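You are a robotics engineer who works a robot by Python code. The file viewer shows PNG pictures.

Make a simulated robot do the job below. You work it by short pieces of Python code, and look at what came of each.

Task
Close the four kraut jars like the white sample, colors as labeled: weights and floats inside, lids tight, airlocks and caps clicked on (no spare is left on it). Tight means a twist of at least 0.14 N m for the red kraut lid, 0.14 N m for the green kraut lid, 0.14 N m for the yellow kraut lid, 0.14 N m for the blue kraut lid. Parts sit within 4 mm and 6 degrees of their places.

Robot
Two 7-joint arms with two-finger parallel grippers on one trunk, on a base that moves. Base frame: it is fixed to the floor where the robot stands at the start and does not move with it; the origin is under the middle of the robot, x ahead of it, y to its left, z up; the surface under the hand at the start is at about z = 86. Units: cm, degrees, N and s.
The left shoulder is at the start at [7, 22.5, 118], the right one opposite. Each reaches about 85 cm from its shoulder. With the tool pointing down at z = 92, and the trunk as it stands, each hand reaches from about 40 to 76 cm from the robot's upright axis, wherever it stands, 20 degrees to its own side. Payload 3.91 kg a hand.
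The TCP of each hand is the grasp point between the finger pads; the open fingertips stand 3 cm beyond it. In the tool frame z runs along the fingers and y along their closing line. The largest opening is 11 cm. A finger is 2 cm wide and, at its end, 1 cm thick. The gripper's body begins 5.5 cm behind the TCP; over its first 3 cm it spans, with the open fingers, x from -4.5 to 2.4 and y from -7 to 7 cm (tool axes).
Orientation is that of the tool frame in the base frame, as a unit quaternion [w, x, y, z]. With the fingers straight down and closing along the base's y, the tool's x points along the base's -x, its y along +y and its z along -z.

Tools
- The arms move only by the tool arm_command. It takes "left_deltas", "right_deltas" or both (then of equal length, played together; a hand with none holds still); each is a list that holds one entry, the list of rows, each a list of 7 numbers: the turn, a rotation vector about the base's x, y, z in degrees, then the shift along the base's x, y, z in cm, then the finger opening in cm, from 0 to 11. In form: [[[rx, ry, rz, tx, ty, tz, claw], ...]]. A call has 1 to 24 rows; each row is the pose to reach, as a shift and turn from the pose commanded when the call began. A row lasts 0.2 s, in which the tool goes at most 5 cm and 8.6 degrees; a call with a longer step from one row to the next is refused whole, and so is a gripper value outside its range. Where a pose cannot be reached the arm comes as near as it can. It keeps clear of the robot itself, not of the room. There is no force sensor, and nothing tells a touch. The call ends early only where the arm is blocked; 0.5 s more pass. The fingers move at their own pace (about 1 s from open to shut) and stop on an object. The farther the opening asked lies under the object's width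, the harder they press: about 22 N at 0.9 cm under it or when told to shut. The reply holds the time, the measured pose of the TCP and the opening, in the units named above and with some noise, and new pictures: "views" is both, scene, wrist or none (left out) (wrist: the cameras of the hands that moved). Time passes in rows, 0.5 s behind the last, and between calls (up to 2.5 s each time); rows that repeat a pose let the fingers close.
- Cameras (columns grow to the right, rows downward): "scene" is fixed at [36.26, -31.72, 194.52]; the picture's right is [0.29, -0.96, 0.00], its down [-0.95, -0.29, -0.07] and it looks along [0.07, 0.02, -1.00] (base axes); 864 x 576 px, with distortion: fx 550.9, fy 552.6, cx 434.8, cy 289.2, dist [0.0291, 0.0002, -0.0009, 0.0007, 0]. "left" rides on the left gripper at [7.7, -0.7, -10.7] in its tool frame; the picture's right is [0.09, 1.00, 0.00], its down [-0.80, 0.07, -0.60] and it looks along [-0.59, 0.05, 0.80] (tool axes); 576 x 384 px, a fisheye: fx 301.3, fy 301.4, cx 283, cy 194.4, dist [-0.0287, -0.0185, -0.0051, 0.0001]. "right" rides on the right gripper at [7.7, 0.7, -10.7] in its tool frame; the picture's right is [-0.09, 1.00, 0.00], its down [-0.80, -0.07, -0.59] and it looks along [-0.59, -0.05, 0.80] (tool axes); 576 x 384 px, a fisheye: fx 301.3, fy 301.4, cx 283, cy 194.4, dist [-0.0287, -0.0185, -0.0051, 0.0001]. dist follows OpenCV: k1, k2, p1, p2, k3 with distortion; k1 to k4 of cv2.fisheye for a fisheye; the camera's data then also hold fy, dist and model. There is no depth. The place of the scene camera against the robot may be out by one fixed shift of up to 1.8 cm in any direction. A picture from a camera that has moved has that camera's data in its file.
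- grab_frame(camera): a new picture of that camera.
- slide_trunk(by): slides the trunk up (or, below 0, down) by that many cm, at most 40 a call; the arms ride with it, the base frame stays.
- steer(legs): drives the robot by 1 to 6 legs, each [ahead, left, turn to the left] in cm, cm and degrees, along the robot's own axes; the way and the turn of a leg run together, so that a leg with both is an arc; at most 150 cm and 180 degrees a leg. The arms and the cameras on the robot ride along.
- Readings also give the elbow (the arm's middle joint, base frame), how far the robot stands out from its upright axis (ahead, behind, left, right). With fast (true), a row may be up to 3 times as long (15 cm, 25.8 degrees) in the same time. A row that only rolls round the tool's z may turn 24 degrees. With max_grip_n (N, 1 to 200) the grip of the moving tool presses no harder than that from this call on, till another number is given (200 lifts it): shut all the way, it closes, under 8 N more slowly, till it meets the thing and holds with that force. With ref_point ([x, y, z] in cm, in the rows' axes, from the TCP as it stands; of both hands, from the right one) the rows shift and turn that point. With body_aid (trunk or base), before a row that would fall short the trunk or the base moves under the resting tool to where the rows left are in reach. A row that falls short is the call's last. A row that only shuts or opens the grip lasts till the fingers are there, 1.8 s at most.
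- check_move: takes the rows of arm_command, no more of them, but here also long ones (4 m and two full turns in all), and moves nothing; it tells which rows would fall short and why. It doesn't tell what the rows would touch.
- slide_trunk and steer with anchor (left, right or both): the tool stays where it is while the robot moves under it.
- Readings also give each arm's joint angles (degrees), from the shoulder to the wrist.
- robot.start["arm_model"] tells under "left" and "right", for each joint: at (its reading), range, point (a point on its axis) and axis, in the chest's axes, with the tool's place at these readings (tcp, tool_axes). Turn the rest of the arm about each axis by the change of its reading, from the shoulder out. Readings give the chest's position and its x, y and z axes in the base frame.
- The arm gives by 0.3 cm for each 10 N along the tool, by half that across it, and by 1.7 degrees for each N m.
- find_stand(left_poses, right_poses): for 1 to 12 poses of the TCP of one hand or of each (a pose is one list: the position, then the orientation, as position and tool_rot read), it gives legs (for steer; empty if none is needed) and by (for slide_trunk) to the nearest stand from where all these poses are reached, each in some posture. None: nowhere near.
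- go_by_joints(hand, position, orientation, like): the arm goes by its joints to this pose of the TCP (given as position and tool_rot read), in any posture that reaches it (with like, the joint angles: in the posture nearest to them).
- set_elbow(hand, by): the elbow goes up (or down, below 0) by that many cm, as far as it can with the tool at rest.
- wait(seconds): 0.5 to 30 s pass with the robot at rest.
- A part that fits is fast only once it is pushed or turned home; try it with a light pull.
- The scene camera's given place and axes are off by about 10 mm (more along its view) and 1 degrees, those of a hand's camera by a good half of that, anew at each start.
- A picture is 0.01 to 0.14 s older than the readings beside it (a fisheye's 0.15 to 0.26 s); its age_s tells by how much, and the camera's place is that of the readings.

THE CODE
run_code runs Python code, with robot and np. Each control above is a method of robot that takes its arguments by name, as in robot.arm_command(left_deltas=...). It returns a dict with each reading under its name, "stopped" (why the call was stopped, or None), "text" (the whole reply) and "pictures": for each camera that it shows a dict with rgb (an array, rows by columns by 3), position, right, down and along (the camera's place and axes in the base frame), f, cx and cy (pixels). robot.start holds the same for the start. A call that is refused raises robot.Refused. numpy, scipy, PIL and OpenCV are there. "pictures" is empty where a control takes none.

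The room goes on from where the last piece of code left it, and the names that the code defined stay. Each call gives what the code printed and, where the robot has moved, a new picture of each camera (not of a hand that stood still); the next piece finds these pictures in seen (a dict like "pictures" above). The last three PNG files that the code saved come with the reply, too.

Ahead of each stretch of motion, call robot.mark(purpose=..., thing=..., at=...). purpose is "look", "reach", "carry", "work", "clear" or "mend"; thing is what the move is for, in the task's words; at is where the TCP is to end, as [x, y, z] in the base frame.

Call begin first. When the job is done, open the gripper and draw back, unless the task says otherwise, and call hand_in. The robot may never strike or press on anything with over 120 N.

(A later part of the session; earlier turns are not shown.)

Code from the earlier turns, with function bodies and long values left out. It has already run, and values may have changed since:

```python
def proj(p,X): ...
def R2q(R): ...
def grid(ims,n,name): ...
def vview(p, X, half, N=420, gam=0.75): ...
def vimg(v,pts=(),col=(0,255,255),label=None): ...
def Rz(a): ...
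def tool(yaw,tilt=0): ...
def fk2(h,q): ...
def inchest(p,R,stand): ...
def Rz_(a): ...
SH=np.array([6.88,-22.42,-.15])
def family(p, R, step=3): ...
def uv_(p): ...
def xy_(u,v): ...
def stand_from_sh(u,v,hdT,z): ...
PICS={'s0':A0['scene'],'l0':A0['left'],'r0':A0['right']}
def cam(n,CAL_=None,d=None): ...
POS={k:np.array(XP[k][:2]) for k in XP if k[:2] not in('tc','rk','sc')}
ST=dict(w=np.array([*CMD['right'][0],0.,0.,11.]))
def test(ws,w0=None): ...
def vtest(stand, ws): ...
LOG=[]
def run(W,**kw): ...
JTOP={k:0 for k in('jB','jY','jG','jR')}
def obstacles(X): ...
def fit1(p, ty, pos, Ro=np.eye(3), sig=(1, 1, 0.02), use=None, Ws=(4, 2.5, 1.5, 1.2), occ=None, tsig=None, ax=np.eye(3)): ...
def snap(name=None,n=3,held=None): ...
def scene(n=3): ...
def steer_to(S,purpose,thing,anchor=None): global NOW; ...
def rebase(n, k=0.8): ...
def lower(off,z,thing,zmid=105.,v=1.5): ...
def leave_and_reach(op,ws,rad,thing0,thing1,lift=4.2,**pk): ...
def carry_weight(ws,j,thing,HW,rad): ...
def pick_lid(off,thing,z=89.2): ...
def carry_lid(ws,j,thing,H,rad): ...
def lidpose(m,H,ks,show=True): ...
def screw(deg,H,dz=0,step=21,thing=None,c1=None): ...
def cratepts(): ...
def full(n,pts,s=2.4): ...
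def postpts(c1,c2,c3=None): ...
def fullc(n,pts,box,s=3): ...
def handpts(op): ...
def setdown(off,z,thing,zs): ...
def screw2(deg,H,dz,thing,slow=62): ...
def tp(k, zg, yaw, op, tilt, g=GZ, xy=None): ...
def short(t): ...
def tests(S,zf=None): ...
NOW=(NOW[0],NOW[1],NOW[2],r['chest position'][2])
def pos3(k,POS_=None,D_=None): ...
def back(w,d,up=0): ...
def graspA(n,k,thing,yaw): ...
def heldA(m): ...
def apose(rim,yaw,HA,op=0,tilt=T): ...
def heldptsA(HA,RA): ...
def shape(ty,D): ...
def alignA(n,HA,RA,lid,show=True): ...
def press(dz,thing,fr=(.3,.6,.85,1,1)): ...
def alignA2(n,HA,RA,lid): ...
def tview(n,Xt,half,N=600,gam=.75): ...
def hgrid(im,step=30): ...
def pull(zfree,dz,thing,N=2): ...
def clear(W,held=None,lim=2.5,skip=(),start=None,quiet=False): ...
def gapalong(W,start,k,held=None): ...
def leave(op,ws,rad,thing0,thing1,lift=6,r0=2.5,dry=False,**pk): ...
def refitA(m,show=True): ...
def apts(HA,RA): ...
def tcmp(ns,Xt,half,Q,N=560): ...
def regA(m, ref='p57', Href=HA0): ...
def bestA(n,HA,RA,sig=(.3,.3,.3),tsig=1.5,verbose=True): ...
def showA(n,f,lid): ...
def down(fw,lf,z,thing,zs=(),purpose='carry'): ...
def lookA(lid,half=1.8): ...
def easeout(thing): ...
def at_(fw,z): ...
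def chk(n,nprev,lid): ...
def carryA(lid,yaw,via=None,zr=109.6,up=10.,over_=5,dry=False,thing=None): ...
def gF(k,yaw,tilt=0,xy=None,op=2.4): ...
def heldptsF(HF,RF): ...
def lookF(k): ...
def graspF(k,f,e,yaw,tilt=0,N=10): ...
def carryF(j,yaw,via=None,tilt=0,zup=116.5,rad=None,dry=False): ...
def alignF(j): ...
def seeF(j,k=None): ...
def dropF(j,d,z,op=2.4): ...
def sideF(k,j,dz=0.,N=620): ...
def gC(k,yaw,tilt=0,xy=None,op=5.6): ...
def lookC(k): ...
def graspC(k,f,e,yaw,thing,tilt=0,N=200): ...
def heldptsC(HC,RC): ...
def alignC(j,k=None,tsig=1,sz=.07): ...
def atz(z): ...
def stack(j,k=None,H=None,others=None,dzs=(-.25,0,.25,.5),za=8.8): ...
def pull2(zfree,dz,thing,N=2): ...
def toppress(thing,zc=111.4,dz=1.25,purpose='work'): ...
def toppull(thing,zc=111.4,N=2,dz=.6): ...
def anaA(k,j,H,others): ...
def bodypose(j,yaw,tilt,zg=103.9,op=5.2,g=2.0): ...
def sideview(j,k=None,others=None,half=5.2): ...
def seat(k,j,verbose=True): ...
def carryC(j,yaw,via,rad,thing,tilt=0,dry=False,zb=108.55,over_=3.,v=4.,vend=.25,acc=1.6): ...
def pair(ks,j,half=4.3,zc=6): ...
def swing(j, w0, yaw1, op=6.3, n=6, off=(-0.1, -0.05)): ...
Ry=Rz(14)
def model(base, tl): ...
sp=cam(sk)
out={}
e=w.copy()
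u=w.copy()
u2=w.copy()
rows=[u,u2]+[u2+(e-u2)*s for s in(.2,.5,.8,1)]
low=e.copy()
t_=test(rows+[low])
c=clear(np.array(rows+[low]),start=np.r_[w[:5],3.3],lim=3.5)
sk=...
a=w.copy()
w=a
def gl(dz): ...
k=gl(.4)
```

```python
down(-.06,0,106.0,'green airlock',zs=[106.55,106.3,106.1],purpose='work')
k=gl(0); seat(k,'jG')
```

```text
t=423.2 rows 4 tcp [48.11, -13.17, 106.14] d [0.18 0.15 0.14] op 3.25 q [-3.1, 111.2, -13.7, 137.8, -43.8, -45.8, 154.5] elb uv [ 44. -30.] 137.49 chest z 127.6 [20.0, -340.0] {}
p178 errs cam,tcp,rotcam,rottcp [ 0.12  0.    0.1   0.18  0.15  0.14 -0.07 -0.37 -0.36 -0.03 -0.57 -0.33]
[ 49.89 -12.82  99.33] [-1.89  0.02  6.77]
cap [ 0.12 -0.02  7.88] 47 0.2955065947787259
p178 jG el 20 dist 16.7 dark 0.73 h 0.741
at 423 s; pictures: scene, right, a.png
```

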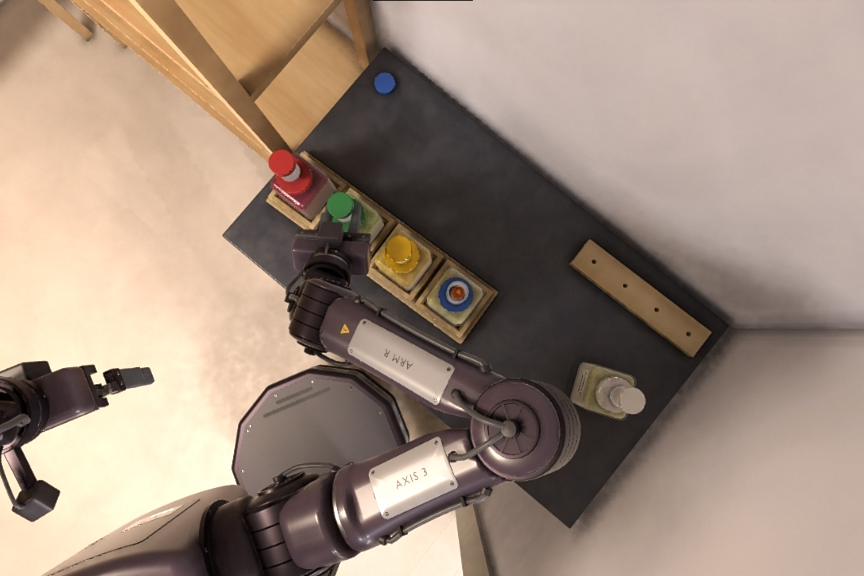

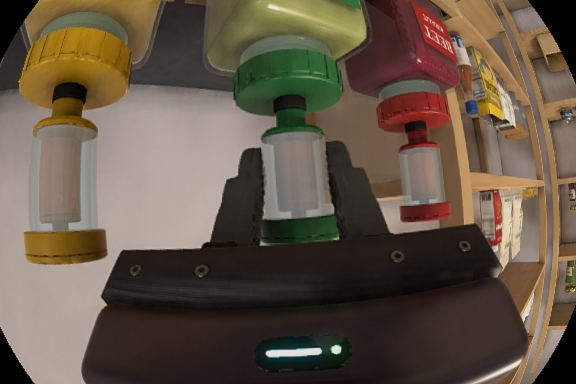

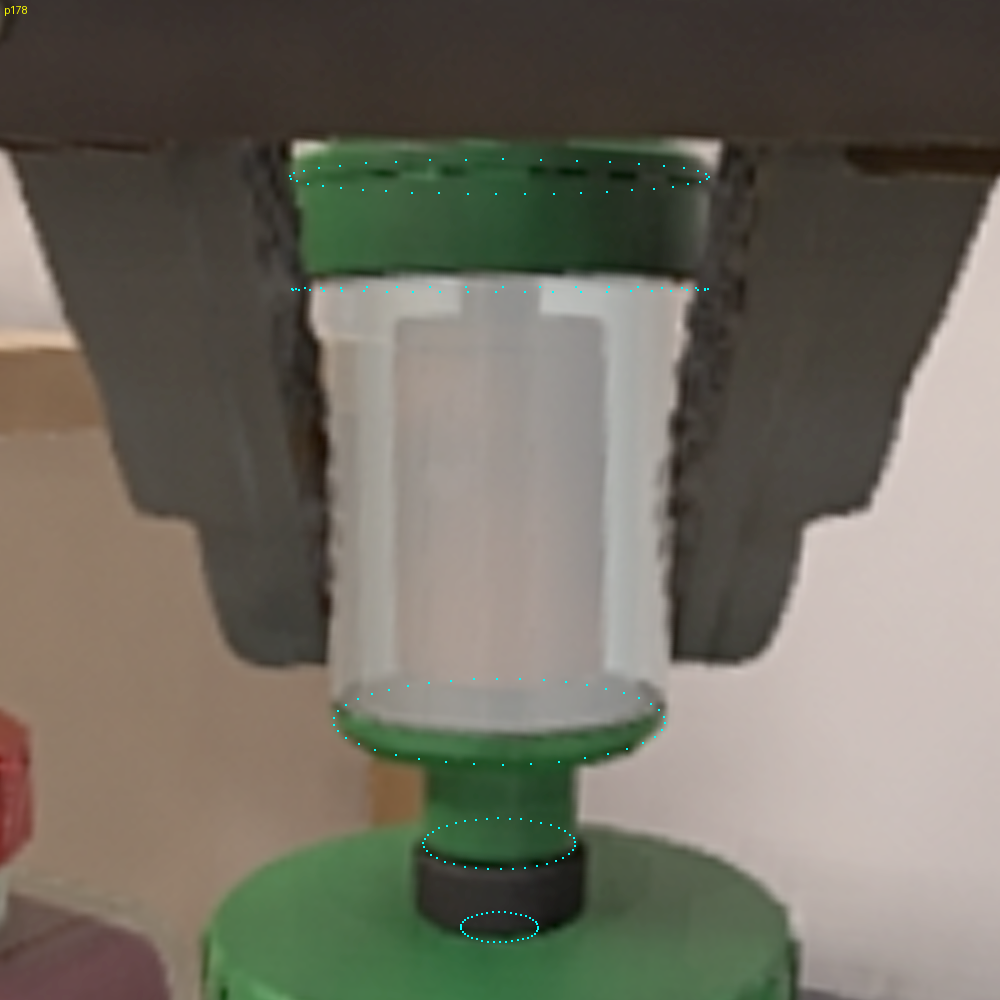

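```python
down(0,0,105.45,'green airlock',zs=[105.75,105.55,105.45],purpose='work')
k=gl(0); seat(k,'jG'); seat(k,'jY'); seat(k,'jR')
```

```text
t=424.0 rows 4 tcp [48.1, -13.17, 106.13] d [0.17 0.15 0.68] op 3.25 q [-4.0, 112.2, -13.4, 137.6, -42.9, -45.6, 154.8] elb uv [ 44. -29.] 137.83 chest z 127.6 [20.0, -340.0] {}
p180 errs cam,tcp,rotcam,rottcp [ 0.19  0.15  0.54  0.17  0.15  0.68 -0.01 -0.65 -0.36 -0.12 -0.69 -0.64]
[ 49.84 -12.83  99.28] [-1.8   0.06  6.66]
cap [ 0.09 -0.02  7.88] 47 0.3061034573726322
p180 jG el 20 dist 16.7 dark 0.709 h 0.719
p180 jY el 23 dist 14.8 dark 0.702 h 0.718
p180 jR el 13 dist 24.2 dark 0.694 h 0.69
at 424 s; pictures: scene, a.png
```

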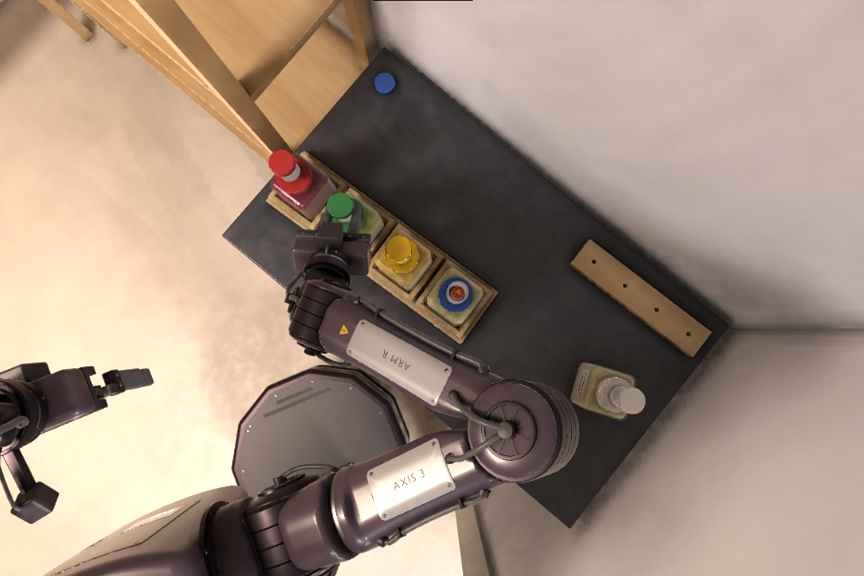

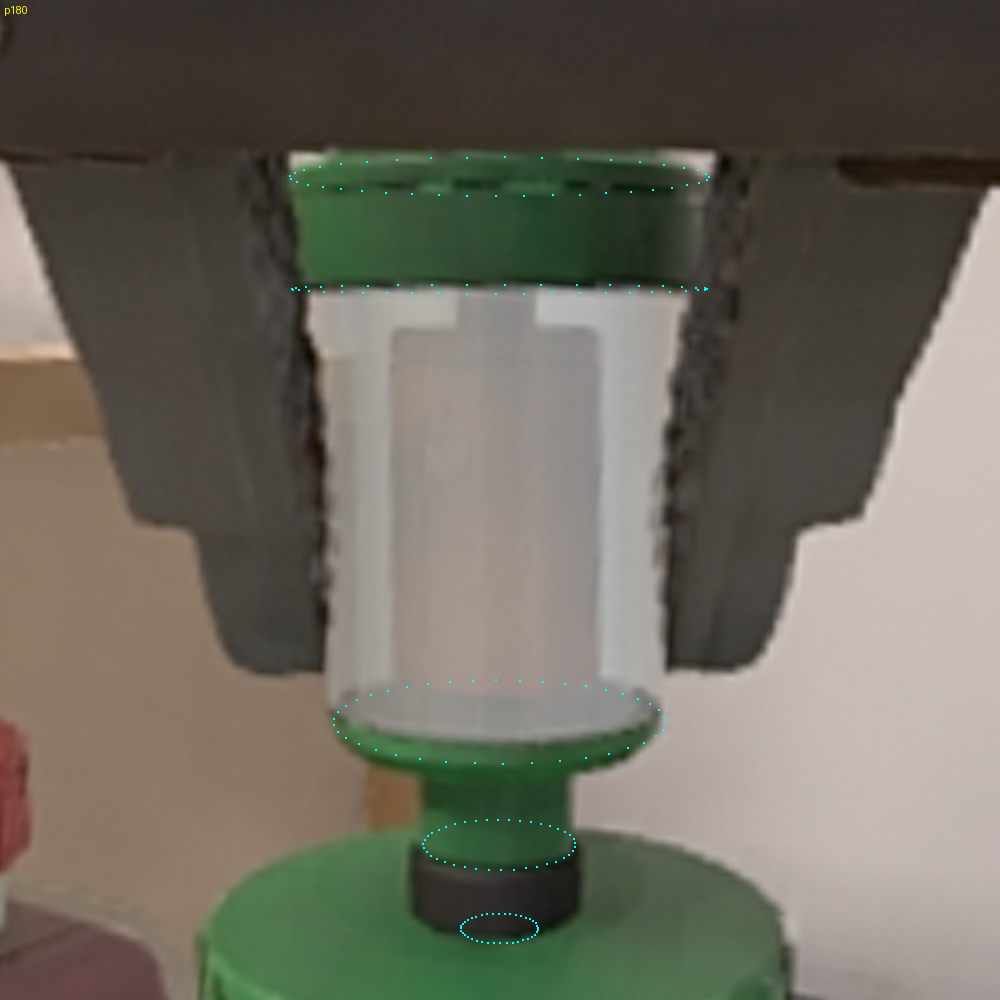

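```python
w=ST['w'].copy()
robot.mark(purpose='work',thing='green airlock',at=[round(float(x),1) for x in atz(105.85)[:3]])
run([atz(105.8),atz(106.05)]); run([atz(106.05)],max_grip_n=1.5)
run([atz(z) for z in(105.8,105.45,105.2,105.2,105.35,105.55,105.75,105.85)])
k=gl(0); seat(k,'jG'); seat(k,'jY'); seat(k,'jR')
```

```text
t=424.6 rows 2 tcp [48.12, -13.17, 106.14] d [0.19 0.15 0.09] op 3.25 q [-3.5, 112.3, -13.2, 137.9, -43.8, -45.0, 155.5] elb uv [ 43. -30.] 138.34 chest z 127.46 [20.0, -340.0] {}
t=425.4 rows 1 tcp [48.04, -13.18, 105.87] d [ 0.11  0.14 -0.18] op 3.32 q [-3.0, 112.5, -14.1, 137.8, -43.0, -44.4, 154.8] elb uv [ 43. -30.] 138.32 chest z 127.58 [20.0, -340.0] {}
t=427.4 rows 8 tcp [47.98, -13.24, 105.66] d [ 0.05  0.08 -0.19] op 3.34 q [-3.6, 111.6, -13.7, 137.7, -43.4, -45.0, 154.5] elb uv [ 44. -30.] 137.95 chest z 127.58 [20.0, -340.0] {}
p182 errs cam,tcp,rotcam,rottcp [ 0.1   0.07 -0.07  0.05  0.08 -0.19 -0.38  0.28 -0.14 -0.23  0.28 -0.12]
[ 49.95 -12.76  99.5 ] [-2.03 -0.01  6.25]
cap [ 0.11 -0.03  7.88] 47 0.2965617875462526
p182 jG el 19 dist 16.7 dark 0.716 h 0.723
p182 jY el 22 dist 14.8 dark 0.713 h 0.727
p182 jR el 13 dist 24.2 dark 0.7 h 0.695
at 427 s; pictures: scene, right, a.png
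```

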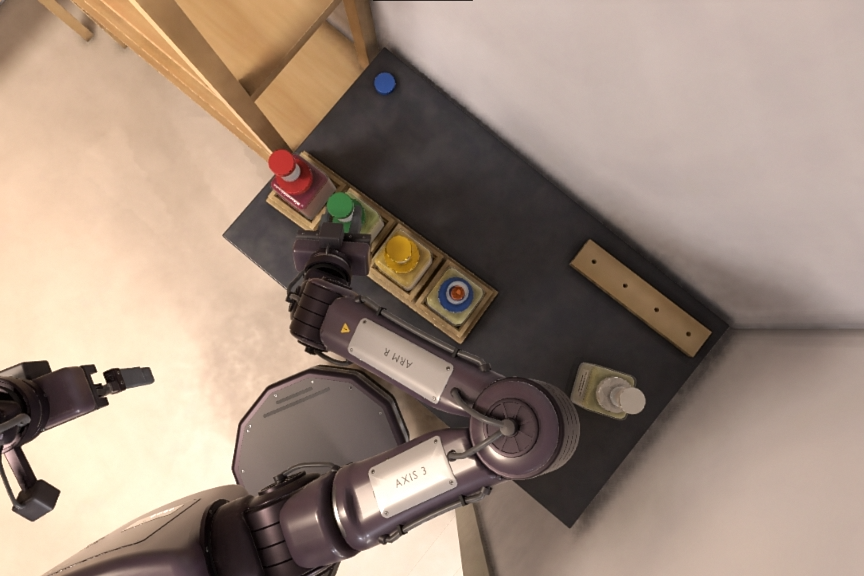

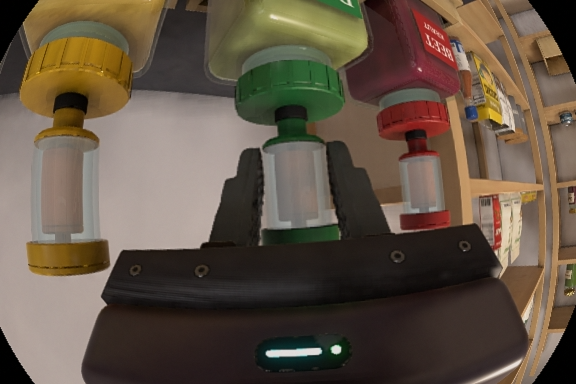

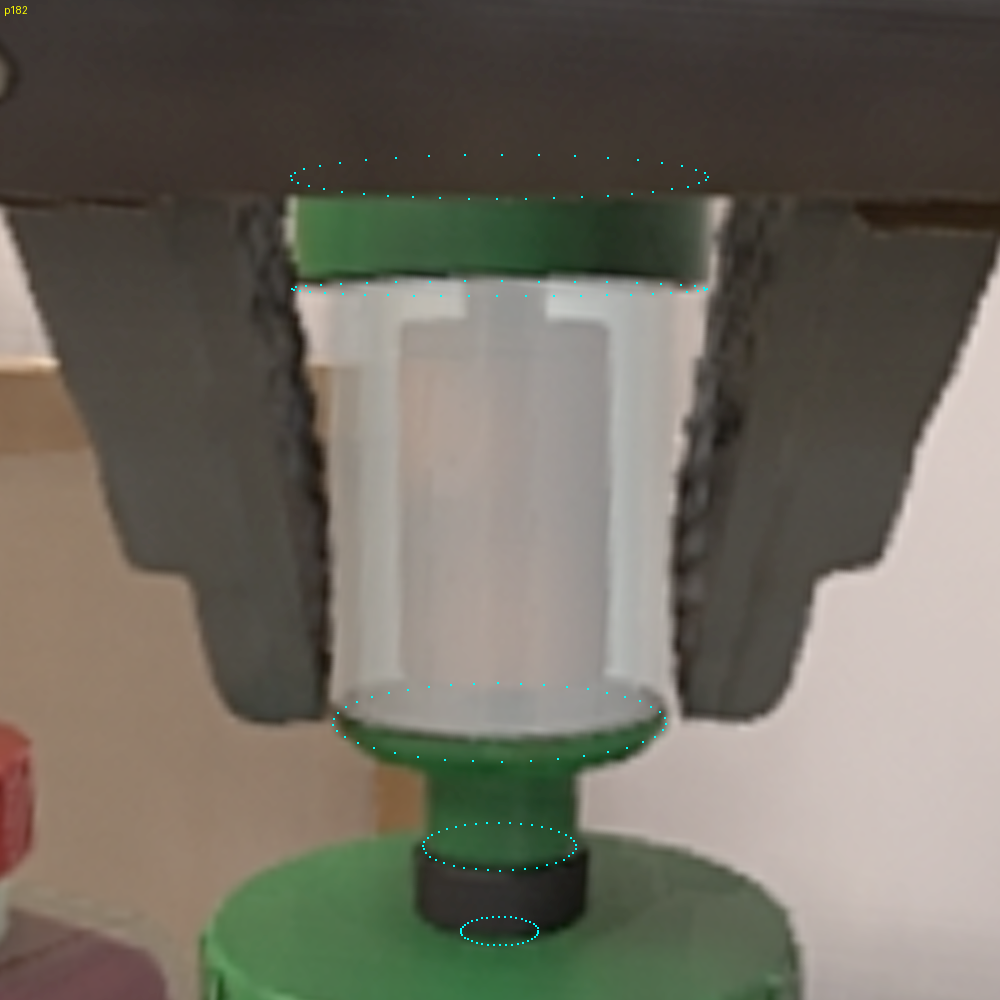

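```python
from scipy.ndimage import map_coordinates, gaussian_filter1d
def capgap(k,j,dz=0):
    p=cam(k); c=pos3('lid'+j[1]+'@'); c=fit1(p,'lid',c,sig=(.3,.3,.1),occ=[(c+[0,0,8.62+dz],np.eye(3),[(1.8,-5.5,0),(.9,-6.5,-5.4)])],Ws=(4,2,1.2))['pos']
    a0=np.arctan2(*(p['position']-c)[[1,0]]); im=p['rgb'].astype(float); res=[]
    for r,zc,azs in((2.03,7.88+dz,np.r_[np.arange(-50,-14,3),np.arange(15,51,3)]),(1.68,3.75+dz,np.arange(-30,31,3))):
        zs=zc+np.arange(-.5,.501,.01); pr=0
        for az in azs:
            a=a0+np.radians(az); X=c+np.c_[np.full_like(zs,r*np.cos(a)),np.full_like(zs,r*np.sin(a)),zs]; uv=proj(p,X)
            ch={'B':0,'G':2,'R':2,'Y':2}[j[1]]; pr=pr+map_coordinates(im[:,:,ch],[uv[:,1],uv[:,0]],order=1)/len(azs)
        g=np.gradient(gaussian_filter1d(pr,3)); g=-g if r>2 else g; i=np.argmax(g[10:-10])+10; ww=np.clip(g[max(i-8,0):i+9]-g[i]*.4,0,None); res.append((zs[max(i-8,0):i+9]*ww).sum()/ww.sum())
    print(k,j,'cap edge %.3f ring %.3f gap %.3f'%(res[0],res[1],res[0]-res[1]),'dist %.1f'%np.linalg.norm((p['position']-c)[:2]),'camz %.1f'%(p['position']-c)[2])
for kk,j in(('p135','jY'),('p148','jY'),('p149','jY'),('p169','jY'),('p180','jY'),('p182','jY'),('p157','jR'),('p161','jR'),('p162','jR'),('p169','jG'),('p170','jG'),('p178','jG'),('p180','jG'),('p182','jG')):
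    capgap(kk,j)
```

```text
p135 jY cap edge 7.878 ring 3.807 gap 4.071 dist 14.8 camz 9.3
p148 jY cap edge 7.883 ring 3.808 gap 4.075 dist 14.9 camz 9.3
p149 jY cap edge 7.876 ring 3.805 gap 4.071 dist 14.9 camz 9.4
p169 jY cap edge 7.872 ring 3.804 gap 4.068 dist 13.0 camz 9.2
p180 jY cap edge 7.866 ring 3.813 gap 4.053 dist 13.6 camz 7.6
p182 jY cap edge 7.889 ring 3.818 gap 4.071 dist 13.7 camz 7.3
p157 jR cap edge 8.002 ring 3.912 gap 4.090 dist 14.9 camz 9.1
p161 jR cap edge 7.925 ring 3.827 gap 4.097 dist 15.0 camz 9.4
p162 jR cap edge 7.903 ring 3.796 gap 4.107 dist 14.9 camz 9.4
p169 jG cap edge 7.972 ring 3.879 gap 4.093 dist 14.8 camz 9.1
p170 jG cap edge 8.030 ring 3.938 gap 4.092 dist 14.9 camz 9.0
p178 jG cap edge 7.962 ring 3.877 gap 4.086 dist 15.6 camz 7.7
p180 jG cap edge 7.889 ring 3.805 gap 4.084 dist 15.6 camz 7.6
p182 jG cap edge 7.892 ring 3.807 gap 4.085 dist 15.8 camz 7.3
at 427 s; pictures: none, as the robot has not moved
```

```python
print({k:(np.round(v.min(0),1).tolist(),np.round(v.max(0),1).tolist()) for k,v in handpts(5.6).items()}); print(uv_(POS['capB']),SH)
for yaw in(-30,-22,-12,0,15,30,50,68):
  for tilt in(0,10,18):
    g=gC('capB',yaw,tilt); g[2]+=np.sin(np.radians(tilt))*.6; h=g.copy(); h[2]+=3
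    c=clear([g],start=h,lim=4,quiet=True); print(yaw,tilt,{f'{a}-{b}':v[0] for (a,b),v in c.items() if b!='capB'})
```

```text
{'finger': ([-1.0, -4.4, -5.5], [1.0, 4.4, 3.0]), 'body': ([-4.5, -5.7, -12.0], [2.4, 5.7, -5.5]), 'camera': ([3.0, -1.1, -14.1], [10.6, 1.6, -10.5]), 'wrist': ([-4.8, -4.8, -23.0], [4.8, 4.8, -12.5])}
[76.71 21.98] [  6.88 -22.42  -0.15]
-30 0 {'finger-shelf': 3.9, 'finger-table': 0.2, 'body-wallB': 1.8, 'body-shelf': 2.5, 'wrist-wallB': 1.8, 'wrist-shelf': 3.7}
-30 10 {'finger-shelf': 3.7, 'finger-table': 0.1, 'body-wallB': 3.3, 'body-shelf': 2.1, 'wrist-shelf': 3.1}
-30 18 {'finger-shelf': 3.6, 'finger-table': 0.1, 'body-shelf': 1.9, 'wrist-shelf': 2.6}
-22 0 {'finger-table': 0.2, 'body-wallB': 2.1, 'body-shelf': 2.7, 'wrist-wallB': 1.8, 'wrist-shelf': 3.6}
-22 10 {'finger-table': 0.1, 'body-wallB': 3.5, 'body-shelf': 2.7, 'wrist-shelf': 3.6}
-22 18 {'finger-table': 0.1, 'body-shelf': 2.7, 'wrist-shelf': 3.7}
-12 0 {'finger-shelf': 3.9, 'finger-table': 0.2, 'body-wallB': 1.7, 'body-shelf': 2.4, 'wrist-wallB': 1.9, 'wrist-shelf': 3.7}
-12 10 {'finger-shelf': 4.0, 'finger-table': 0.1, 'body-wallB': 3.2, 'body-shelf': 2.6}
-12 18 {'finger-table': 0.1, 'body-shelf': 2.9}
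0 0 {'finger-wallB': 4.0, 'finger-shelf': 4.0, 'finger-table': 0.2, 'body-wallB': 1.5, 'body-shelf': 2.2, 'wrist-wallB': 1.8, 'wrist-shelf': 3.6}
0 10 {'finger-table': 0.1, 'body-wallB': 2.8, 'body-shelf': 2.8}
0 18 {'finger-table': 0.1, 'body-wallB': 4.0, 'body-shelf': 3.2}
15 0 {'finger-wallB': 3.1, 'finger-table': 0.2, 'body-wallB': 1.2, 'body-shelf': 2.4, 'wrist-wallB': 1.8, 'wrist-shelf': 3.7}
15 10 {'finger-wallB': 3.4, 'finger-table': 0.1, 'body-wallB': 2.4, 'body-shelf': 3.3, 'wrist-wallB': 3.9}
15 18 {'finger-wallB': 3.4, 'finger-table': 0.1, 'body-wallB': 3.3}
30 0 {'finger-wallB': 2.5, 'finger-table': 0.2, 'body-wallB': 0.6, 'body-shelf': 3.0, 'wrist-wallB': 1.8, 'wrist-shelf': 3.7}
30 10 {'finger-wallB': 2.7, 'finger-table': 0.1, 'body-wallB': 1.5, 'wrist-wallB': 3.5}
30 18 {'finger-wallB': 2.9, 'finger-table': 0.1, 'body-wallB': 2.2}
50 0 {'finger-wallB': 2.1, 'finger-table': 0.2, 'body-wallB': 0.4, 'body-shelf': 3.4, 'wrist-wallB': 1.8, 'wrist-shelf': 3.6}
50 10 {'finger-wallB': 2.2, 'finger-table': 0.1, 'body-wallB': 0.9, 'wrist-wallB': 2.6}
50 18 {'finger-wallB': 2.3, 'finger-table': 0.1, 'body-wallB': 1.2, 'wrist-wallB': 3.2}
68 0 {'finger-wallB': 2.2, 'finger-table': 0.2, 'body-wallB': 0.9, 'body-shelf': 3.9, 'wrist-wallB': 1.8, 'wrist-shelf': 3.6}
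68 10 {'finger-wallB': 2.2, 'finger-table': 0.1, 'body-wallB': 0.9, 'wrist-wallB': 1.8}
68 18 {'finger-wallB': 2.2, 'finger-table': 0.1, 'body-wallB': 0.8, 'wrist-wallB': 1.7}
at 427 s; pictures: none, as the robot has not moved
```

```python
def gB(yaw,tilt,xy=None):
    # fingertip end centred on the cap, its low corner 0.2 above the table
    s=np.sin(np.radians(tilt)); g=2.6; zt=86.05+.22+1.0*s+(3-g)*np.cos(np.radians(tilt))
    return tp('capB',zt,yaw,5.6,tilt,g=g,xy=xy)
w=ST['w'].copy(); up=w.copy(); up[2]+=9.5; up[4]=40
for yaw,tilt in((10,15),(10,25),(15,32)):
    g=gB(yaw,tilt); h=g.copy(); h[2]+=3; m=np.array([64,-13,114,yaw,tilt,5.6])
    for z in(127.6,120):
        S=(NOW[0],NOW[1],NOW[2],z); print(yaw,tilt,z,vtest(S,[m,h,g])[:140])
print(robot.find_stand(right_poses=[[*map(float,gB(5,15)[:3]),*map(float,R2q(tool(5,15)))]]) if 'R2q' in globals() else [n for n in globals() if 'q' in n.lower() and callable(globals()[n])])
```

```text
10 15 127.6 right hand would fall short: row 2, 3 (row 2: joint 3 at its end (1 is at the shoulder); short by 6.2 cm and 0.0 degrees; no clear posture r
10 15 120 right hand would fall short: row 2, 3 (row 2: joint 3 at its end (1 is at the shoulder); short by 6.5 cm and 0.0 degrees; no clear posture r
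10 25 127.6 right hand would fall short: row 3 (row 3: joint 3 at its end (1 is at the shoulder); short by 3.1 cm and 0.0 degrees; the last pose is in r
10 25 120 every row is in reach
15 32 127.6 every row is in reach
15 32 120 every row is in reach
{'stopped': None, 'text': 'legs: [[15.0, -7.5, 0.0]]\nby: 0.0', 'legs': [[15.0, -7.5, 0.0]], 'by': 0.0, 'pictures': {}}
at 427 s; pictures: scene
```

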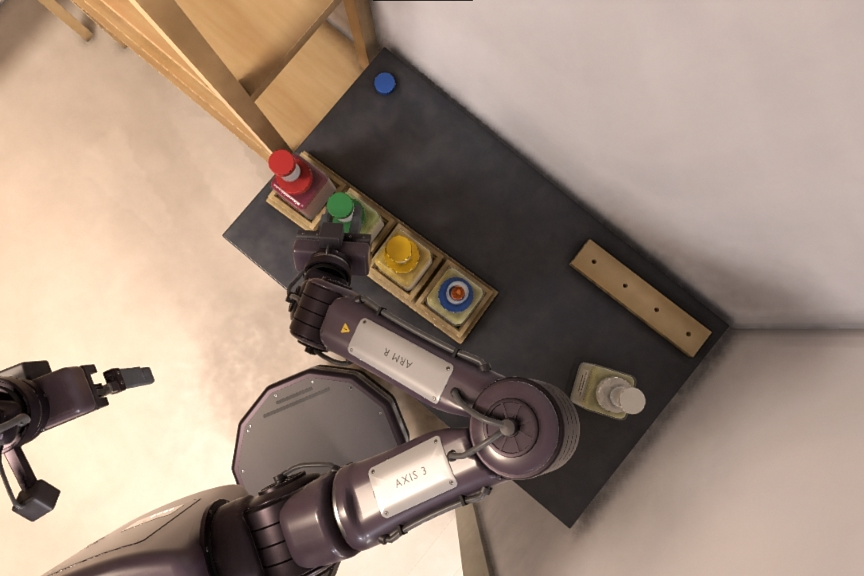

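```python
for ah,lf in((14,0),(13,3),(11,0)):
    d=Rz(NOW[2])@[ah,lf,0]; S=(NOW[0]+d[0],NOW[1]+d[1],NOW[2],NOW[3]); print('stand',ah,lf,uv_(np.array(S[:2])+(Rz(S[2])@SH)[:2]))
    for yaw,tilt in((5,12),(5,16)):
        g=gB(yaw,tilt); h=g.copy(); h[2]+=3; m=np.array([64,-10,115,yaw+5,tilt,5.6])
        for y2 in(12,40,65):
            m2=np.array([58,-26,115,(yaw+y2)/2,tilt,0]); pl=tp('lidB@',108.5,y2,0,tilt,g=2.6); pl2=pl.copy(); pl2[2]+=4; pr=pl.copy(); pr[2]-=2
            b=bodypose('jB',y2,42); b2=b.copy(); b2[2]+=2.5; b3=b.copy(); b3[2]-=1
            print(yaw,tilt,y2,vtest(S,[m,h,g,h,m2,pl2,pl,pr,(pr+b)/2,b,b2,b3])[:150])
for y2 in(12,40,65):
    b=bodypose('jB',y2,42); clear([b],start=b,lim=6)
```

```text
stand 14 0 [24.21 -6.51]
5 12 12 right hand would fall short: row 3, 6, 7, 8, 9, 10, 11, 12 (row 3: joint 1, 7 at its end (1 is at the shoulder); short by 3.1 cm and 0.0 degrees; anot
5 12 40 right hand would fall short: row 3, 6, 7, 8, 9, 10, 11, 12 (row 3: joint 1, 7 at its end (1 is at the shoulder); short by 3.1 cm and 0.0 degrees; anot
5 12 65 right hand would fall short: row 3, 6, 7, 8, 9, 10, 11, 12 (row 3: joint 1, 7 at its end (1 is at the shoulder); short by 3.1 cm and 0.0 degrees; anot
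5 16 12 right hand would fall short: row 3, 6, 7, 8, 9, 10, 11, 12 (row 3: joint 1, 7 at its end (1 is at the shoulder); short by 2.0 cm and 0.0 degrees; anot
5 16 40 right hand would fall short: row 3, 6, 7, 8, 9, 10, 11, 12 (row 3: joint 1, 7 at its end (1 is at the shoulder); short by 2.0 cm and 0.0 degrees; anot
5 16 65 right hand would fall short: row 3, 6, 7, 8, 9, 10, 11, 12 (row 3: joint 1, 7 at its end (1 is at the shoulder); short by 2.0 cm and 0.0 degrees; anot
stand 13 3 [21.09 -6.  ]
5 12 12 right hand would fall short: row 2, 3, 4, 6, 7, 8, 9, 10, 11, 12 (row 2: joint 1 at its end (1 is at the shoulder); short by 2.0 cm and 0.0 degrees; a
5 12 40 right hand would fall short: row 2, 3, 4, 6, 7, 8, 9, 10, 11, 12 (row 2: joint 1 at its end (1 is at the shoulder); short by 2.0 cm and 0.0 degrees; a
5 12 65 right hand would fall short: row 2, 3, 4, 6, 9, 10, 11, 12 (row 2: joint 1 at its end (1 is at the shoulder); short by 2.0 cm and 0.0 degrees; another
5 16 12 right hand would fall short: row 2, 3, 4, 6, 7, 8, 9, 10, 11, 12 (row 2: joint 1 at its end (1 is at the shoulder); short by 1.0 cm and 0.0 degrees; a
5 16 40 right hand would fall short: row 2, 3, 4, 6, 7, 8, 9, 10, 11, 12 (row 2: joint 1 at its end (1 is at the shoulder); short by 1.0 cm and 0.0 degrees; a
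5 16 65 right hand would fall short: row 2, 3, 4, 6, 7, 8, 9, 10, 11, 12 (row 2: joint 1 at its end (1 is at the shoulder); short by 1.0 cm and 0.0 degrees; a
stand 11 0 [22.81 -9.17]
5 12 12 right hand would fall short: row 5, 6, 7, 8, 9, 10, 11, 12 (row 5: joint 3, 5 at its end (1 is at the shoulder); short by 14.0 cm and 1.0 degrees; ano
5 12 40 right hand would fall short: row 5, 6, 7, 8, 9, 10, 11, 12 (row 5: joint 3, 5 at its end (1 is at the shoulder); short by 14.0 cm and 7.0 degrees; ano
5 12 65 right hand would fall short: row 5, 6, 7, 8, 9, 10, 11, 12 (row 5: joint 3, 5 at its end (1 is at the shoulder); short by 14.0 cm and 12.0 degrees; an
5 16 12 right hand would fall short: row 5, 6, 7, 8, 9, 10, 11, 12 (row 5: joint 5 at its end (1 is at the shoulder); short by 14.2 cm and 1.0 degrees; anothe
5 16 40 right hand would fall short: row 6, 7, 8, 9, 10, 11, 12 (row 6: joint 2, 5 at its end (1 is at the shoulder); short by 2.6 cm and 2.0 degrees; another
5 16 65 right hand would fall short: row 6, 7, 9, 10, 11, 12 (row 6: joint 2, 5 at its end (1 is at the shoulder); short by 1.5 cm and 2.0 degrees; another po
rows 1 clearances {'finger-jB': (0.8, 0.0), 'finger-jY': (5.5, 0.0), 'body-jB': (3.2, 1.0)}
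rows 1 clearances {'finger-jB': (0.8, 0.0), 'body-jB': (3.2, 1.0)}
rows 1 clearances {'finger-jB': (0.8, 0.0), 'body-jB': (3.2, 1.0)}
at 427 s; pictures: scene
```

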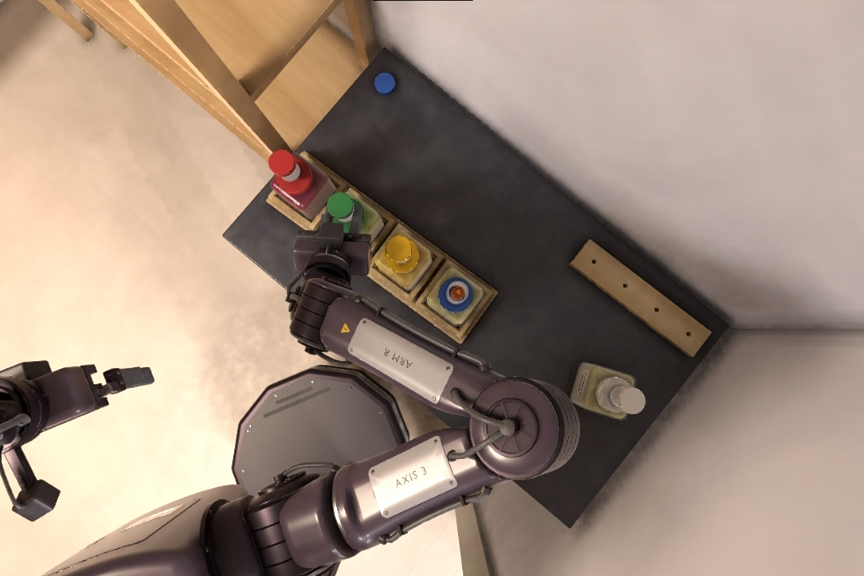

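```python
am=robot.start['arm_model']['right']; print(am)
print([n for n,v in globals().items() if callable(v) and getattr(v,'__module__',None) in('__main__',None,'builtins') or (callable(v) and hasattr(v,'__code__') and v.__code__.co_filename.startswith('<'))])
for part,r in LOG:
    if uv_(np.array(r['right_position'][:2]))[0]>62 and uv_(np.array(r['right_position'][:2]))[1]>0: print(r['clock'],part[-1].round(1),r['right_joint angles'],r['robot x, y, heading'],r['chest position'][2])
```

```text
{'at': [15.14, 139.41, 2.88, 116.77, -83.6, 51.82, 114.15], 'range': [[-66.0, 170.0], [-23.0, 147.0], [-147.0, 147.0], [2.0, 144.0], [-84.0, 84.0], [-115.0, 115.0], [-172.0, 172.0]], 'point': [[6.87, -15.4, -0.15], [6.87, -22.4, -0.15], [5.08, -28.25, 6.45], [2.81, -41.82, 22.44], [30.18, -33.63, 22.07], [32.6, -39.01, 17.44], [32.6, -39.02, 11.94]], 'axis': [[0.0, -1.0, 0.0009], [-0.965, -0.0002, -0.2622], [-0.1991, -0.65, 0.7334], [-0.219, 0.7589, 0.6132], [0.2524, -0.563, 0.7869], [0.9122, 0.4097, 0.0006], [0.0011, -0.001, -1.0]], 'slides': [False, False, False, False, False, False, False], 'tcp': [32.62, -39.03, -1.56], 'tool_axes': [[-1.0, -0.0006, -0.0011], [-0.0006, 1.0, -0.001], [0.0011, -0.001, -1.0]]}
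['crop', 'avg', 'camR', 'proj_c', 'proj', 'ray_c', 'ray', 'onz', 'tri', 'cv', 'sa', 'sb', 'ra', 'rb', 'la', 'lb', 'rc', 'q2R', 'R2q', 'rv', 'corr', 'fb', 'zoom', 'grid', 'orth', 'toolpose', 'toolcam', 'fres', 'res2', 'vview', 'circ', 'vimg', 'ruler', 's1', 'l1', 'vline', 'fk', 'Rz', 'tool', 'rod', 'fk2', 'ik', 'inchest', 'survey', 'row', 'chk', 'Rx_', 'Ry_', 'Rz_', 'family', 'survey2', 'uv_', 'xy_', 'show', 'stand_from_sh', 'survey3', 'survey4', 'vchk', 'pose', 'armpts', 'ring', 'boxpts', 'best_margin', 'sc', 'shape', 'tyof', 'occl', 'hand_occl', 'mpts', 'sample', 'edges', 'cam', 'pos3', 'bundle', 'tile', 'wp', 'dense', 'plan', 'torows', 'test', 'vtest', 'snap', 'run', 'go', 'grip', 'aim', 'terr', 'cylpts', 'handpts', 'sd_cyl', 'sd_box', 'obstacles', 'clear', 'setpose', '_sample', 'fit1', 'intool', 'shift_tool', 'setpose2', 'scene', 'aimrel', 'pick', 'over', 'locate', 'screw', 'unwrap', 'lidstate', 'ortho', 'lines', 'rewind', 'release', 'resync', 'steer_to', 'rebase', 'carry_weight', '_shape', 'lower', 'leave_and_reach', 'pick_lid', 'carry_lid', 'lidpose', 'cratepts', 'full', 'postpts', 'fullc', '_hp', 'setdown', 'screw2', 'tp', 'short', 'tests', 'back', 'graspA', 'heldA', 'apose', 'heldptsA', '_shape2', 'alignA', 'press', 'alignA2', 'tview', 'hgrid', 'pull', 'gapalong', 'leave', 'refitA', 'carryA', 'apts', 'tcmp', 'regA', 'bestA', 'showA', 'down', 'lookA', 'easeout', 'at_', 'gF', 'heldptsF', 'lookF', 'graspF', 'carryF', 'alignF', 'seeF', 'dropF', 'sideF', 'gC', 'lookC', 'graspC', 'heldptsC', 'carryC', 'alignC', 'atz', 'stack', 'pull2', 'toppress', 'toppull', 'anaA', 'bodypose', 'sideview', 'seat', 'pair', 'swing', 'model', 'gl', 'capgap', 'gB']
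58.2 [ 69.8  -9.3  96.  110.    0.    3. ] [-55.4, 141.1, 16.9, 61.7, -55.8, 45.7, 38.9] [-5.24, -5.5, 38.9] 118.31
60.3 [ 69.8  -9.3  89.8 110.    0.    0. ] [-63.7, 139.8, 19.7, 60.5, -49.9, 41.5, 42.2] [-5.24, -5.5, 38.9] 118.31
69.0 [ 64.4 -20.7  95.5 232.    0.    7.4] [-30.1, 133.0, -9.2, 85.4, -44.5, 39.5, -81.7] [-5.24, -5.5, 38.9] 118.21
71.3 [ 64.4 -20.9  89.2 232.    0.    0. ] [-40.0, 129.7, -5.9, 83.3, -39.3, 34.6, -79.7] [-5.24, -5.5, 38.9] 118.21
at 427 s; pictures: none, as the robot has not moved
```

```python
def fam(wp_,S):
    p,R=inchest(wp_[:3],tool(wp_[3],wp_[4]),S); F=family(p,R,step=4)
    if not len(F): return F
    mg=np.minimum(F[:,7],172-np.abs(F[:,6])); F=np.c_[F,mg]; return F[F[:,11]>-3]
def desc(F):
    if not len(F): return 'none'
    b=F[np.argmax(F[:,-1])]; return f"mg{b[-1]:.0f} q{np.round(b[:7]).astype(int).tolist()} ez{b[11]:.0f} n{len(F)}"
for ah,lf,z in((14,0,127.6),(14,0,121),(11,0,127.6),(11,0,121),(11,-4,124),(16,-5,127.6)):
    d=Rz(NOW[2])@[ah,lf,0]; S=(NOW[0]+d[0],NOW[1]+d[1],NOW[2],z); print('stand',ah,lf,z,uv_(np.array(S[:2])+(Rz(S[2])@SH)[:2]))
    print('  cap',desc(fam(gB(10,16),S)))
    for y2 in(12,40,65):
        print('  ',y2,'place',desc(fam(tp('lidB@',111,y2,0,16,g=2.6),S)),'| body',desc(fam(bodypose('jB',y2,42),S)))
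S=NOW
for y2 in(12,40,65):
    print('now',y2,'place',desc(fam(tp('lidB@',111,y2,0,16,g=2.6),S)),'| body',desc(fam(bodypose('jB',y2,42),S)))
```

```text
stand 14 0 127.6 [24.21 -6.51]
  cap mg32 q[87, 60, -115, 59, -52, 4, 124] ez-2 n12
   12 place mg7 q[133, 15, 65, 137, 76, 23, 135] ez20 n14 | body mg4 q[159, 44, 62, 140, 80, 0, 100] ez19 n11
   40 place mg12 q[146, 16, 68, 132, 68, 33, 109] ez24 n13 | body mg10 q[-7, 137, -121, 127, 72, 23, 89] ez21 n12
   65 place mg17 q[151, 17, 72, 127, 64, 41, 88] ez25 n12 | body mg12 q[-6, 134, -116, 114, 72, 39, 81] ez20 n16
stand 14 0 121 [24.21 -6.51]
  cap mg28 q[98, 7, 117, 65, 56, 8, -137] ez3 n29
   12 place mg11 q[143, 4, 60, 133, 72, 38, 140] ez24 n13 | body mg1 q[158, 29, 54, 143, 80, 12, 109] ez24 n5
   40 place mg16 q[153, 6, 64, 128, 68, 45, 115] ez27 n11 | body mg3 q[167, 33, 56, 128, 80, 30, 97] ez24 n4
   65 place mg14 q[156, 9, 67, 123, 68, 52, 95] ez27 n10 | body mg4 q[-8, 143, -118, 115, 80, 45, 90] ez23 n5
stand 11 0 127.6 [22.81 -9.17]
  cap mg31 q[86, 52, -116, 48, -52, 9, 123] ez-2 n10
   12 place mg7 q[131, 10, 70, 137, 76, 22, 141] ez20 n14 | body mg2 q[152, 41, 71, 142, 80, -5, 105] ez19 n12
   40 place mg13 q[144, 12, 73, 131, 68, 31, 114] ez24 n13 | body mg8 q[-13, 139, -113, 128, 72, 19, 92] ez21 n13
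   65 place mg18 q[150, 14, 77, 126, 64, 39, 93] ez25 n12 | body mg11 q[-11, 136, -109, 116, 72, 36, 84] ez20 n17
stand 11 0 121 [22.81 -9.17]
  cap mg28 q[97, 11, 118, 55, 56, 12, -132] ez2 n24
   12 place mg11 q[142, 1, 64, 133, 72, 36, 146] ez24 n13 | body none
   40 place mg16 q[151, 4, 69, 128, 68, 44, 121] ez26 n11 | body mg4 q[163, 31, 63, 130, 80, 26, 100] ez24 n4
   65 place mg15 q[155, 7, 72, 123, 68, 50, 100] ez27 n10 | body mg2 q[-12, 145, -112, 117, 80, 42, 93] ez23 n5
stand 11 -4 124 [ 26.36 -11.03]
  cap mg28 q[94, 55, -119, 60, -56, 5, 129] ez0 n16
   12 place mg1 q[130, 1, 60, 143, 80, 31, 142] ez20 n6 | body none
   40 place mg6 q[140, 4, 65, 138, 76, 38, 116] ez23 n12 | body mg6 q[163, 33, 62, 138, 76, 24, 90] ez23 n7
   65 place mg11 q[146, 6, 70, 133, 72, 44, 95] ez25 n12 | body mg6 q[164, 36, 68, 126, 76, 38, 82] ez22 n9
stand 16 -5 127.6 [29.56 -7.07]
  cap mg28 q[83, 65, -106, 73, -56, -6, 128] ez-2 n18
   12 place none | body none
   40 place mg3 q[135, 18, 59, 141, 80, 33, 101] ez20 n13 | body mg9 q[-5, 138, -129, 135, 72, 26, 78] ez21 n9
   65 place mg8 q[139, 17, 63, 136, 76, 39, 81] ez22 n13 | body mg11 q[-9, 136, -121, 124, 72, 39, 71] ez20 n13
now 12 place mg12 q[149, -4, 98, 132, 48, 24, 159] ez26 n24 | body mg3 q[127, 20, 97, 141, 80, -23, 132] ez16 n12
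now 40 place mg18 q[142, 3, 92, 126, 64, 26, 135] ez23 n23 | body mg15 q[154, 33, 92, 129, 68, 5, 107] ez21 n13
now 65 place mg21 q[149, 8, 95, 121, 60, 35, 112] ez25 n25 | body mg12 q[158, 39, 93, 116, 68, 26, 96] ez20 n45
at 427 s; pictures: none, as the robot has not moved
```

```python
JTOP['jB']=2
def armclear(q,S,rad=6.):
    t,Rc,pts,axs=fk2('right',q); P=pts@Rz(S[2]).T+[S[0],S[1],S[3]]
    X=np.vstack([np.linspace(P[i],P[i+1],12) for i in range(1,6)]); o=obstacles(X)
    return {k:round(float(v.min()-rad),1) for k,v in o.items() if v.min()-rad<7},P
for su,sv,H,z in((24.2,-6.5,62.3,127.6),(19,2,62.3,127.6),(19,2,62.3,122),(20,4,55,127.6),(18,9,50,127.6),(21,6,50,127.6)):
    S=stand_from_sh(su,sv,H,z); print('stand',su,sv,H,z,'base uv',np.round(uv_(np.array(S[:2])),1))
    F=fam(gB(5,14),S); F=F[F[:,-1]>0]; F=F[np.argsort(F[:,11])]
    for b in F[np.linspace(0,len(F)-1,4).astype(int)]:
        print('    ',np.round(b[:7]).astype(int).tolist(),'mg%.0f ez%.0f'%(b[-1],b[11]),armclear(b[:7],S)[0])
    for y2 in(-10,15,40):
        print('  ',y2,'place',desc(fam(tp('lidB@',111,y2,0,14,g=2.6),S)),'| body',desc(fam(bodypose('jB',y2,42),S)))
```

```text
stand 24.2 -6.5 62.3 127.6 base uv [ 1.2 -2.2]
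     [87, 10, 115, 54, 56, 4, -124] mg28 ez-2 {'wallB': 4.0, 'shelf': 4.2, 'jR': 7.0}
     [93, 12, 126, 57, 48, 12, -133] mg21 ez0 {'wallB': 4.0, 'shelf': 4.2}
     [97, 15, 135, 60, 40, 17, -141] mg12 ez2 {'wallB': 4.0, 'shelf': 4.2}
     [102, 20, 147, 62, 28, 23, -153] mg0 ez4 {'wallB': 4.0, 'shelf': 4.2}
   -10 place mg5 q[126, 10, 66, 139, 76, 21, 159] ez18 n16 | body none
   15 place mg8 q[136, 13, 67, 136, 72, 26, 133] ez21 n14 | body mg5 q[165, 42, 60, 139, 76, 4, 99] ez20 n11
   40 place mg12 q[143, 15, 69, 132, 68, 33, 110] ez23 n13 | body mg10 q[-7, 137, -121, 127, 72, 23, 89] ez21 n12
stand 19 2 62.3 127.6 base uv [-4.   6.3]
     [87, 24, 119, 48, 56, 7, -133] mg28 ez-2 {'wallB': 4.0, 'shelf': 4.2, 'jR': 6.9}
     [92, 63, -128, 51, -48, 15, 123] mg19 ez-1 {'wallB': 4.0, 'shelf': 4.2}
     [95, 28, 134, 53, 44, 18, -148] mg13 ez1 {'wallB': 4.0, 'shelf': 4.2}
     [101, 32, 145, 56, 32, 24, -160] mg2 ez3 {'wallB': 4.0, 'shelf': 4.2}
   -10 place mg18 q[150, 21, 69, 122, 56, 26, 154] ez24 n14 | body mg11 q[-19, 136, -118, 131, 72, -12, 126] ez19 n14
   15 place mg19 q[151, 27, 66, 117, 64, 30, 132] ez23 n13 | body mg12 q[-2, 134, -128, 118, 72, 10, 109] ez20 n11
   40 place mg16 q[153, 30, 65, 111, 68, 35, 112] ez22 n14 | body mg13 q[13, 134, -130, 105, 68, 33, 98] ez19 n12
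stand 19 2 62.3 122 base uv [-4.   6.3]
     [78, 69, -87, 50, -68, -2, 106] mg16 ez-3 {'wallB': 4.0, 'shelf': 4.2, 'jY': 5.7, 'jG': 4.3}
     [100, 24, 124, 57, 52, 17, -144] mg23 ez4 {'wallB': 4.0, 'shelf': 4.2, 'jR': 6.6}
     [111, 30, 140, 63, 32, 27, -163] mg7 ez7 {'wallB': 4.0, 'shelf': 4.2}
     [-60, 139, -18, 66, 0, 32, 170] mg2 ez9 {'wallB': 4.0, 'shelf': 4.2}
   -10 place mg15 q[154, 14, 65, 120, 56, 36, 157] ez26 n14 | body mg10 q[160, 33, 57, 133, 72, -3, 131] ez23 n10
   15 place mg16 q[153, 21, 61, 114, 68, 38, 137] ez25 n11 | body mg5 q[-6, 142, -129, 120, 76, 16, 115] ez22 n7
   40 place mg12 q[157, 25, 61, 108, 72, 43, 117] ez25 n9 | body mg8 q[6, 139, -129, 105, 76, 36, 106] ez21 n6
stand 20 4 55 127.6 base uv [-2.3 11.2]
     [82, 63, -106, 55, -56, 4, 113] mg28 ez-3 {'wallB': 4.0, 'shelf': 4.2}
     [92, 16, 124, 57, 52, 9, -142] mg23 ez-0 {'wallB': 4.0, 'shelf': 4.0}
     [97, 20, 133, 59, 44, 15, -151] mg14 ez2 {'wallB': 4.0, 'shelf': 4.2}
     [102, 24, 145, 62, 32, 21, -163] mg2 ez4 {'wallB': 4.0, 'shelf': 4.2}
   -10 place mg21 q[149, 20, 72, 122, 56, 27, 151] ez24 n14 | body mg10 q[-20, 137, -115, 129, 72, -9, 123] ez19 n15
   15 place mg20 q[150, 25, 70, 116, 64, 31, 129] ez23 n12 | body mg12 q[-4, 134, -123, 116, 72, 13, 108] ez19 n12
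   40 place mg16 q[152, 29, 70, 110, 68, 36, 109] ez22 n13 | body mg14 q[10, 133, -124, 102, 68, 36, 97] ez18 n14
stand 18 9 50 127.6 base uv [-3.6 18.1]
     [87, 62, -116, 54, -52, 11, 111] mg31 ez-2 {'wallB': 4.0, 'shelf': 4.2}
     [92, 19, 126, 54, 52, 11, -148] mg21 ez-0 {'wallB': 4.0, 'shelf': 3.0}
     [100, 58, -143, 58, -40, 19, 124] mg4 ez1 {'wallB': 4.0, 'shelf': 4.2}
     [102, 27, 146, 60, 32, 23, -169] mg1 ez4 {'wallB': 4.0, 'shelf': 4.2}
   -10 place mg19 q[149, 27, 73, 110, 60, 28, 153] ez22 n16 | body mg12 q[-21, 134, -112, 118, 72, -6, 128] ez18 n18
   15 place mg17 q[153, 31, 72, 105, 64, 33, 131] ez22 n17 | body mg15 q[3, 132, -121, 104, 68, 19, 112] ez19 n16
   40 place mg15 q[155, 35, 72, 98, 68, 40, 111] ez22 n21 | body mg17 q[20, 130, -123, 89, 64, 45, 101] ez16 n26
stand 21 6 50 127.6 base uv [-0.6 15.1]
     [86, 7, 112, 60, 60, -3, -137] mg24 ez-3 {'wallB': 4.0, 'shelf': 1.2}
     [96, 61, -128, 64, -48, 10, 122] mg19 ez0 {'wallB': 4.0, 'shelf': 4.2}
     [104, 57, -145, 66, -40, 15, 130] mg2 ez2 {'wallB': 4.0, 'shelf': 4.2}
     [104, 20, 144, 67, 32, 19, -166] mg3 ez5 {'wallB': 4.0, 'shelf': 4.2}
   -10 place mg23 q[147, 21, 73, 120, 60, 26, 149] ez23 n14 | body mg10 q[-19, 137, -114, 127, 72, -6, 121] ez20 n15
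   15 place mg20 q[150, 25, 71, 115, 64, 32, 127] ez23 n12 | body mg12 q[-4, 133, -121, 114, 72, 16, 107] ez19 n13
   40 place mg16 q[151, 29, 72, 109, 68, 37, 107] ez22 n12 | body mg15 q[9, 132, -122, 100, 68, 39, 96] ez18 n16
at 427 s; pictures: none, as the robot has not moved
```

```python
def fromS(S,w):
    pc=Rz(S[2]).T@(w[:3]-[S[0],S[1],S[3]]); return np.array([*(Rz(NOW[2])@pc+[NOW[0],NOW[1],NOW[3]]),w[3]-S[2]+NOW[2],w[4],w[5]])
def toS(S,w):
    pc=Rz(NOW[2]).T@(w[:3]-[NOW[0],NOW[1],NOW[3]]); return np.array([*(Rz(S[2])@pc+[S[0],S[1],S[3]]),w[3]+S[2]-NOW[2],w[4],w[5]])
w=ST['w'].copy(); w[5]=6.6; up=w.copy(); up[2]+=9.5; up[4]=40
for su,sv,H,z in((19,2,62.3,127.6),(20,4,55,127.6),(18,9,50,127.6),(21,4,50,127.6),(21,4,50,122),(21,4,62.3,122)):
    S=stand_from_sh(su,sv,H,z); print('stand',su,sv,H,z)
    for yaw,tilt in((5,15),):
      g=gB(yaw,tilt); h=g.copy(); h[2]+=3; P=np.array([*xy_(63,6),116,12,20,5.6]); m=np.array([*xy_(70,15),104,yaw,tilt,5.6])
      for y2 in(15,40):
        pl=tp('lidB@',108.5,y2,0,tilt,g=2.6); pl2=pl.copy(); pl2[2]+=4; pr=pl.copy(); pr[2]-=2; m2=np.array([*xy_(63,-3),114,(yaw+y2)/2,tilt,0])
        b=bodypose('jB',y2,42); b2=b.copy(); b2[2]+=2.5; b3=b.copy(); b3[2]-=1
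        P0=fromS(S,P)
        seq=[up,(up+P0)/2,P0]+[fromS(S,x) for x in[(P+m)/2,m,(m+h)/2,h,g,h,(m+h)/2,m,(m+m2)/2,m2,(m2+pl2)/2,pl2,pl,pr,(pr+b)/2,b,b2,b3]]
        print('   ',y2,np.round(uv_(P0[:2])),test(seq)[:170])
```

```text
stand 19 2 62.3 127.6
    15 [ 62. -15.] right hand would fall short: row 15, 16, 17, 18, 19, 20, 21 (row 15: joint 2, 5 at its end (1 is at the shoulder); short by 5.9 cm and 1.0 degrees; another posture of the
    40 [ 62. -15.] right hand would fall short: row 15, 16, 17, 18, 19, 20, 21 (row 15: joint 2, 5 at its end (1 is at the shoulder); short by 5.2 cm and 5.0 degrees; another posture of the
stand 20 4 55 127.6
    15 [ 60. -11.] right hand would fall short: row 15, 16, 17, 18, 19, 20, 21 (row 15: joint 2, 5 at its end (1 is at the shoulder); short by 3.7 cm and 1.0 degrees; another posture of the
    40 [ 60. -11.] right hand would fall short: row 15, 16, 17, 18, 19, 20, 21 (row 15: joint 2, 5 at its end (1 is at the shoulder); short by 2.5 cm and 2.0 degrees; another posture of the
stand 18 9 50 127.6
    15 [ 62. -12.] right hand would fall short: row 18, 19, 20, 21 (row 18: joint 2, 5 at its end (1 is at the shoulder); short by 1.1 cm and 8.0 degrees; another posture of the arm reaches
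    40 [ 62. -12.] every row is in reach
stand 21 4 50 127.6
    15 [58. -8.] right hand would fall short: row 8, 15, 16, 17, 18, 19, 20, 21 (row 8: joint 1 at its end (1 is at the shoulder); short by 1.2 cm and 0.0 degrees; another posture of the 
    40 [58. -8.] right hand would fall short: row 8, 15, 18, 19, 20, 21 (row 8: joint 1 at its end (1 is at the shoulder); short by 1.2 cm and 0.0 degrees; another posture of the arm reac
stand 21 4 50 122
    15 [58. -8.] right hand would fall short: row 15, 16, 17, 18, 19, 20, 21 (row 15: joint 2, 5 at its end (1 is at the shoulder); short by 3.7 cm and 1.0 degrees; another posture of the
    40 [58. -8.] right hand would fall short: row 15, 16, 17, 18, 19, 20, 21 (row 15: joint 2, 5 at its end (1 is at the shoulder); short by 2.8 cm and 3.0 degrees; another posture of the
stand 21 4 62.3 122
    15 [ 60. -17.] right hand would fall short: row 14, 15, 16, 17, 18, 19, 20, 21 (row 14: joint 2, 5 at its end (1 is at the shoulder); short by 1.7 cm and 1.0 degrees; another posture of
    40 [ 60. -17.] right hand would fall short: row 14, 15, 16, 17, 18, 19, 20, 21 (row 14: joint 2, 5 at its end (1 is at the shoulder); short by 1.2 cm and 1.0 degrees; another posture of
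at 427 s; pictures: scene
```

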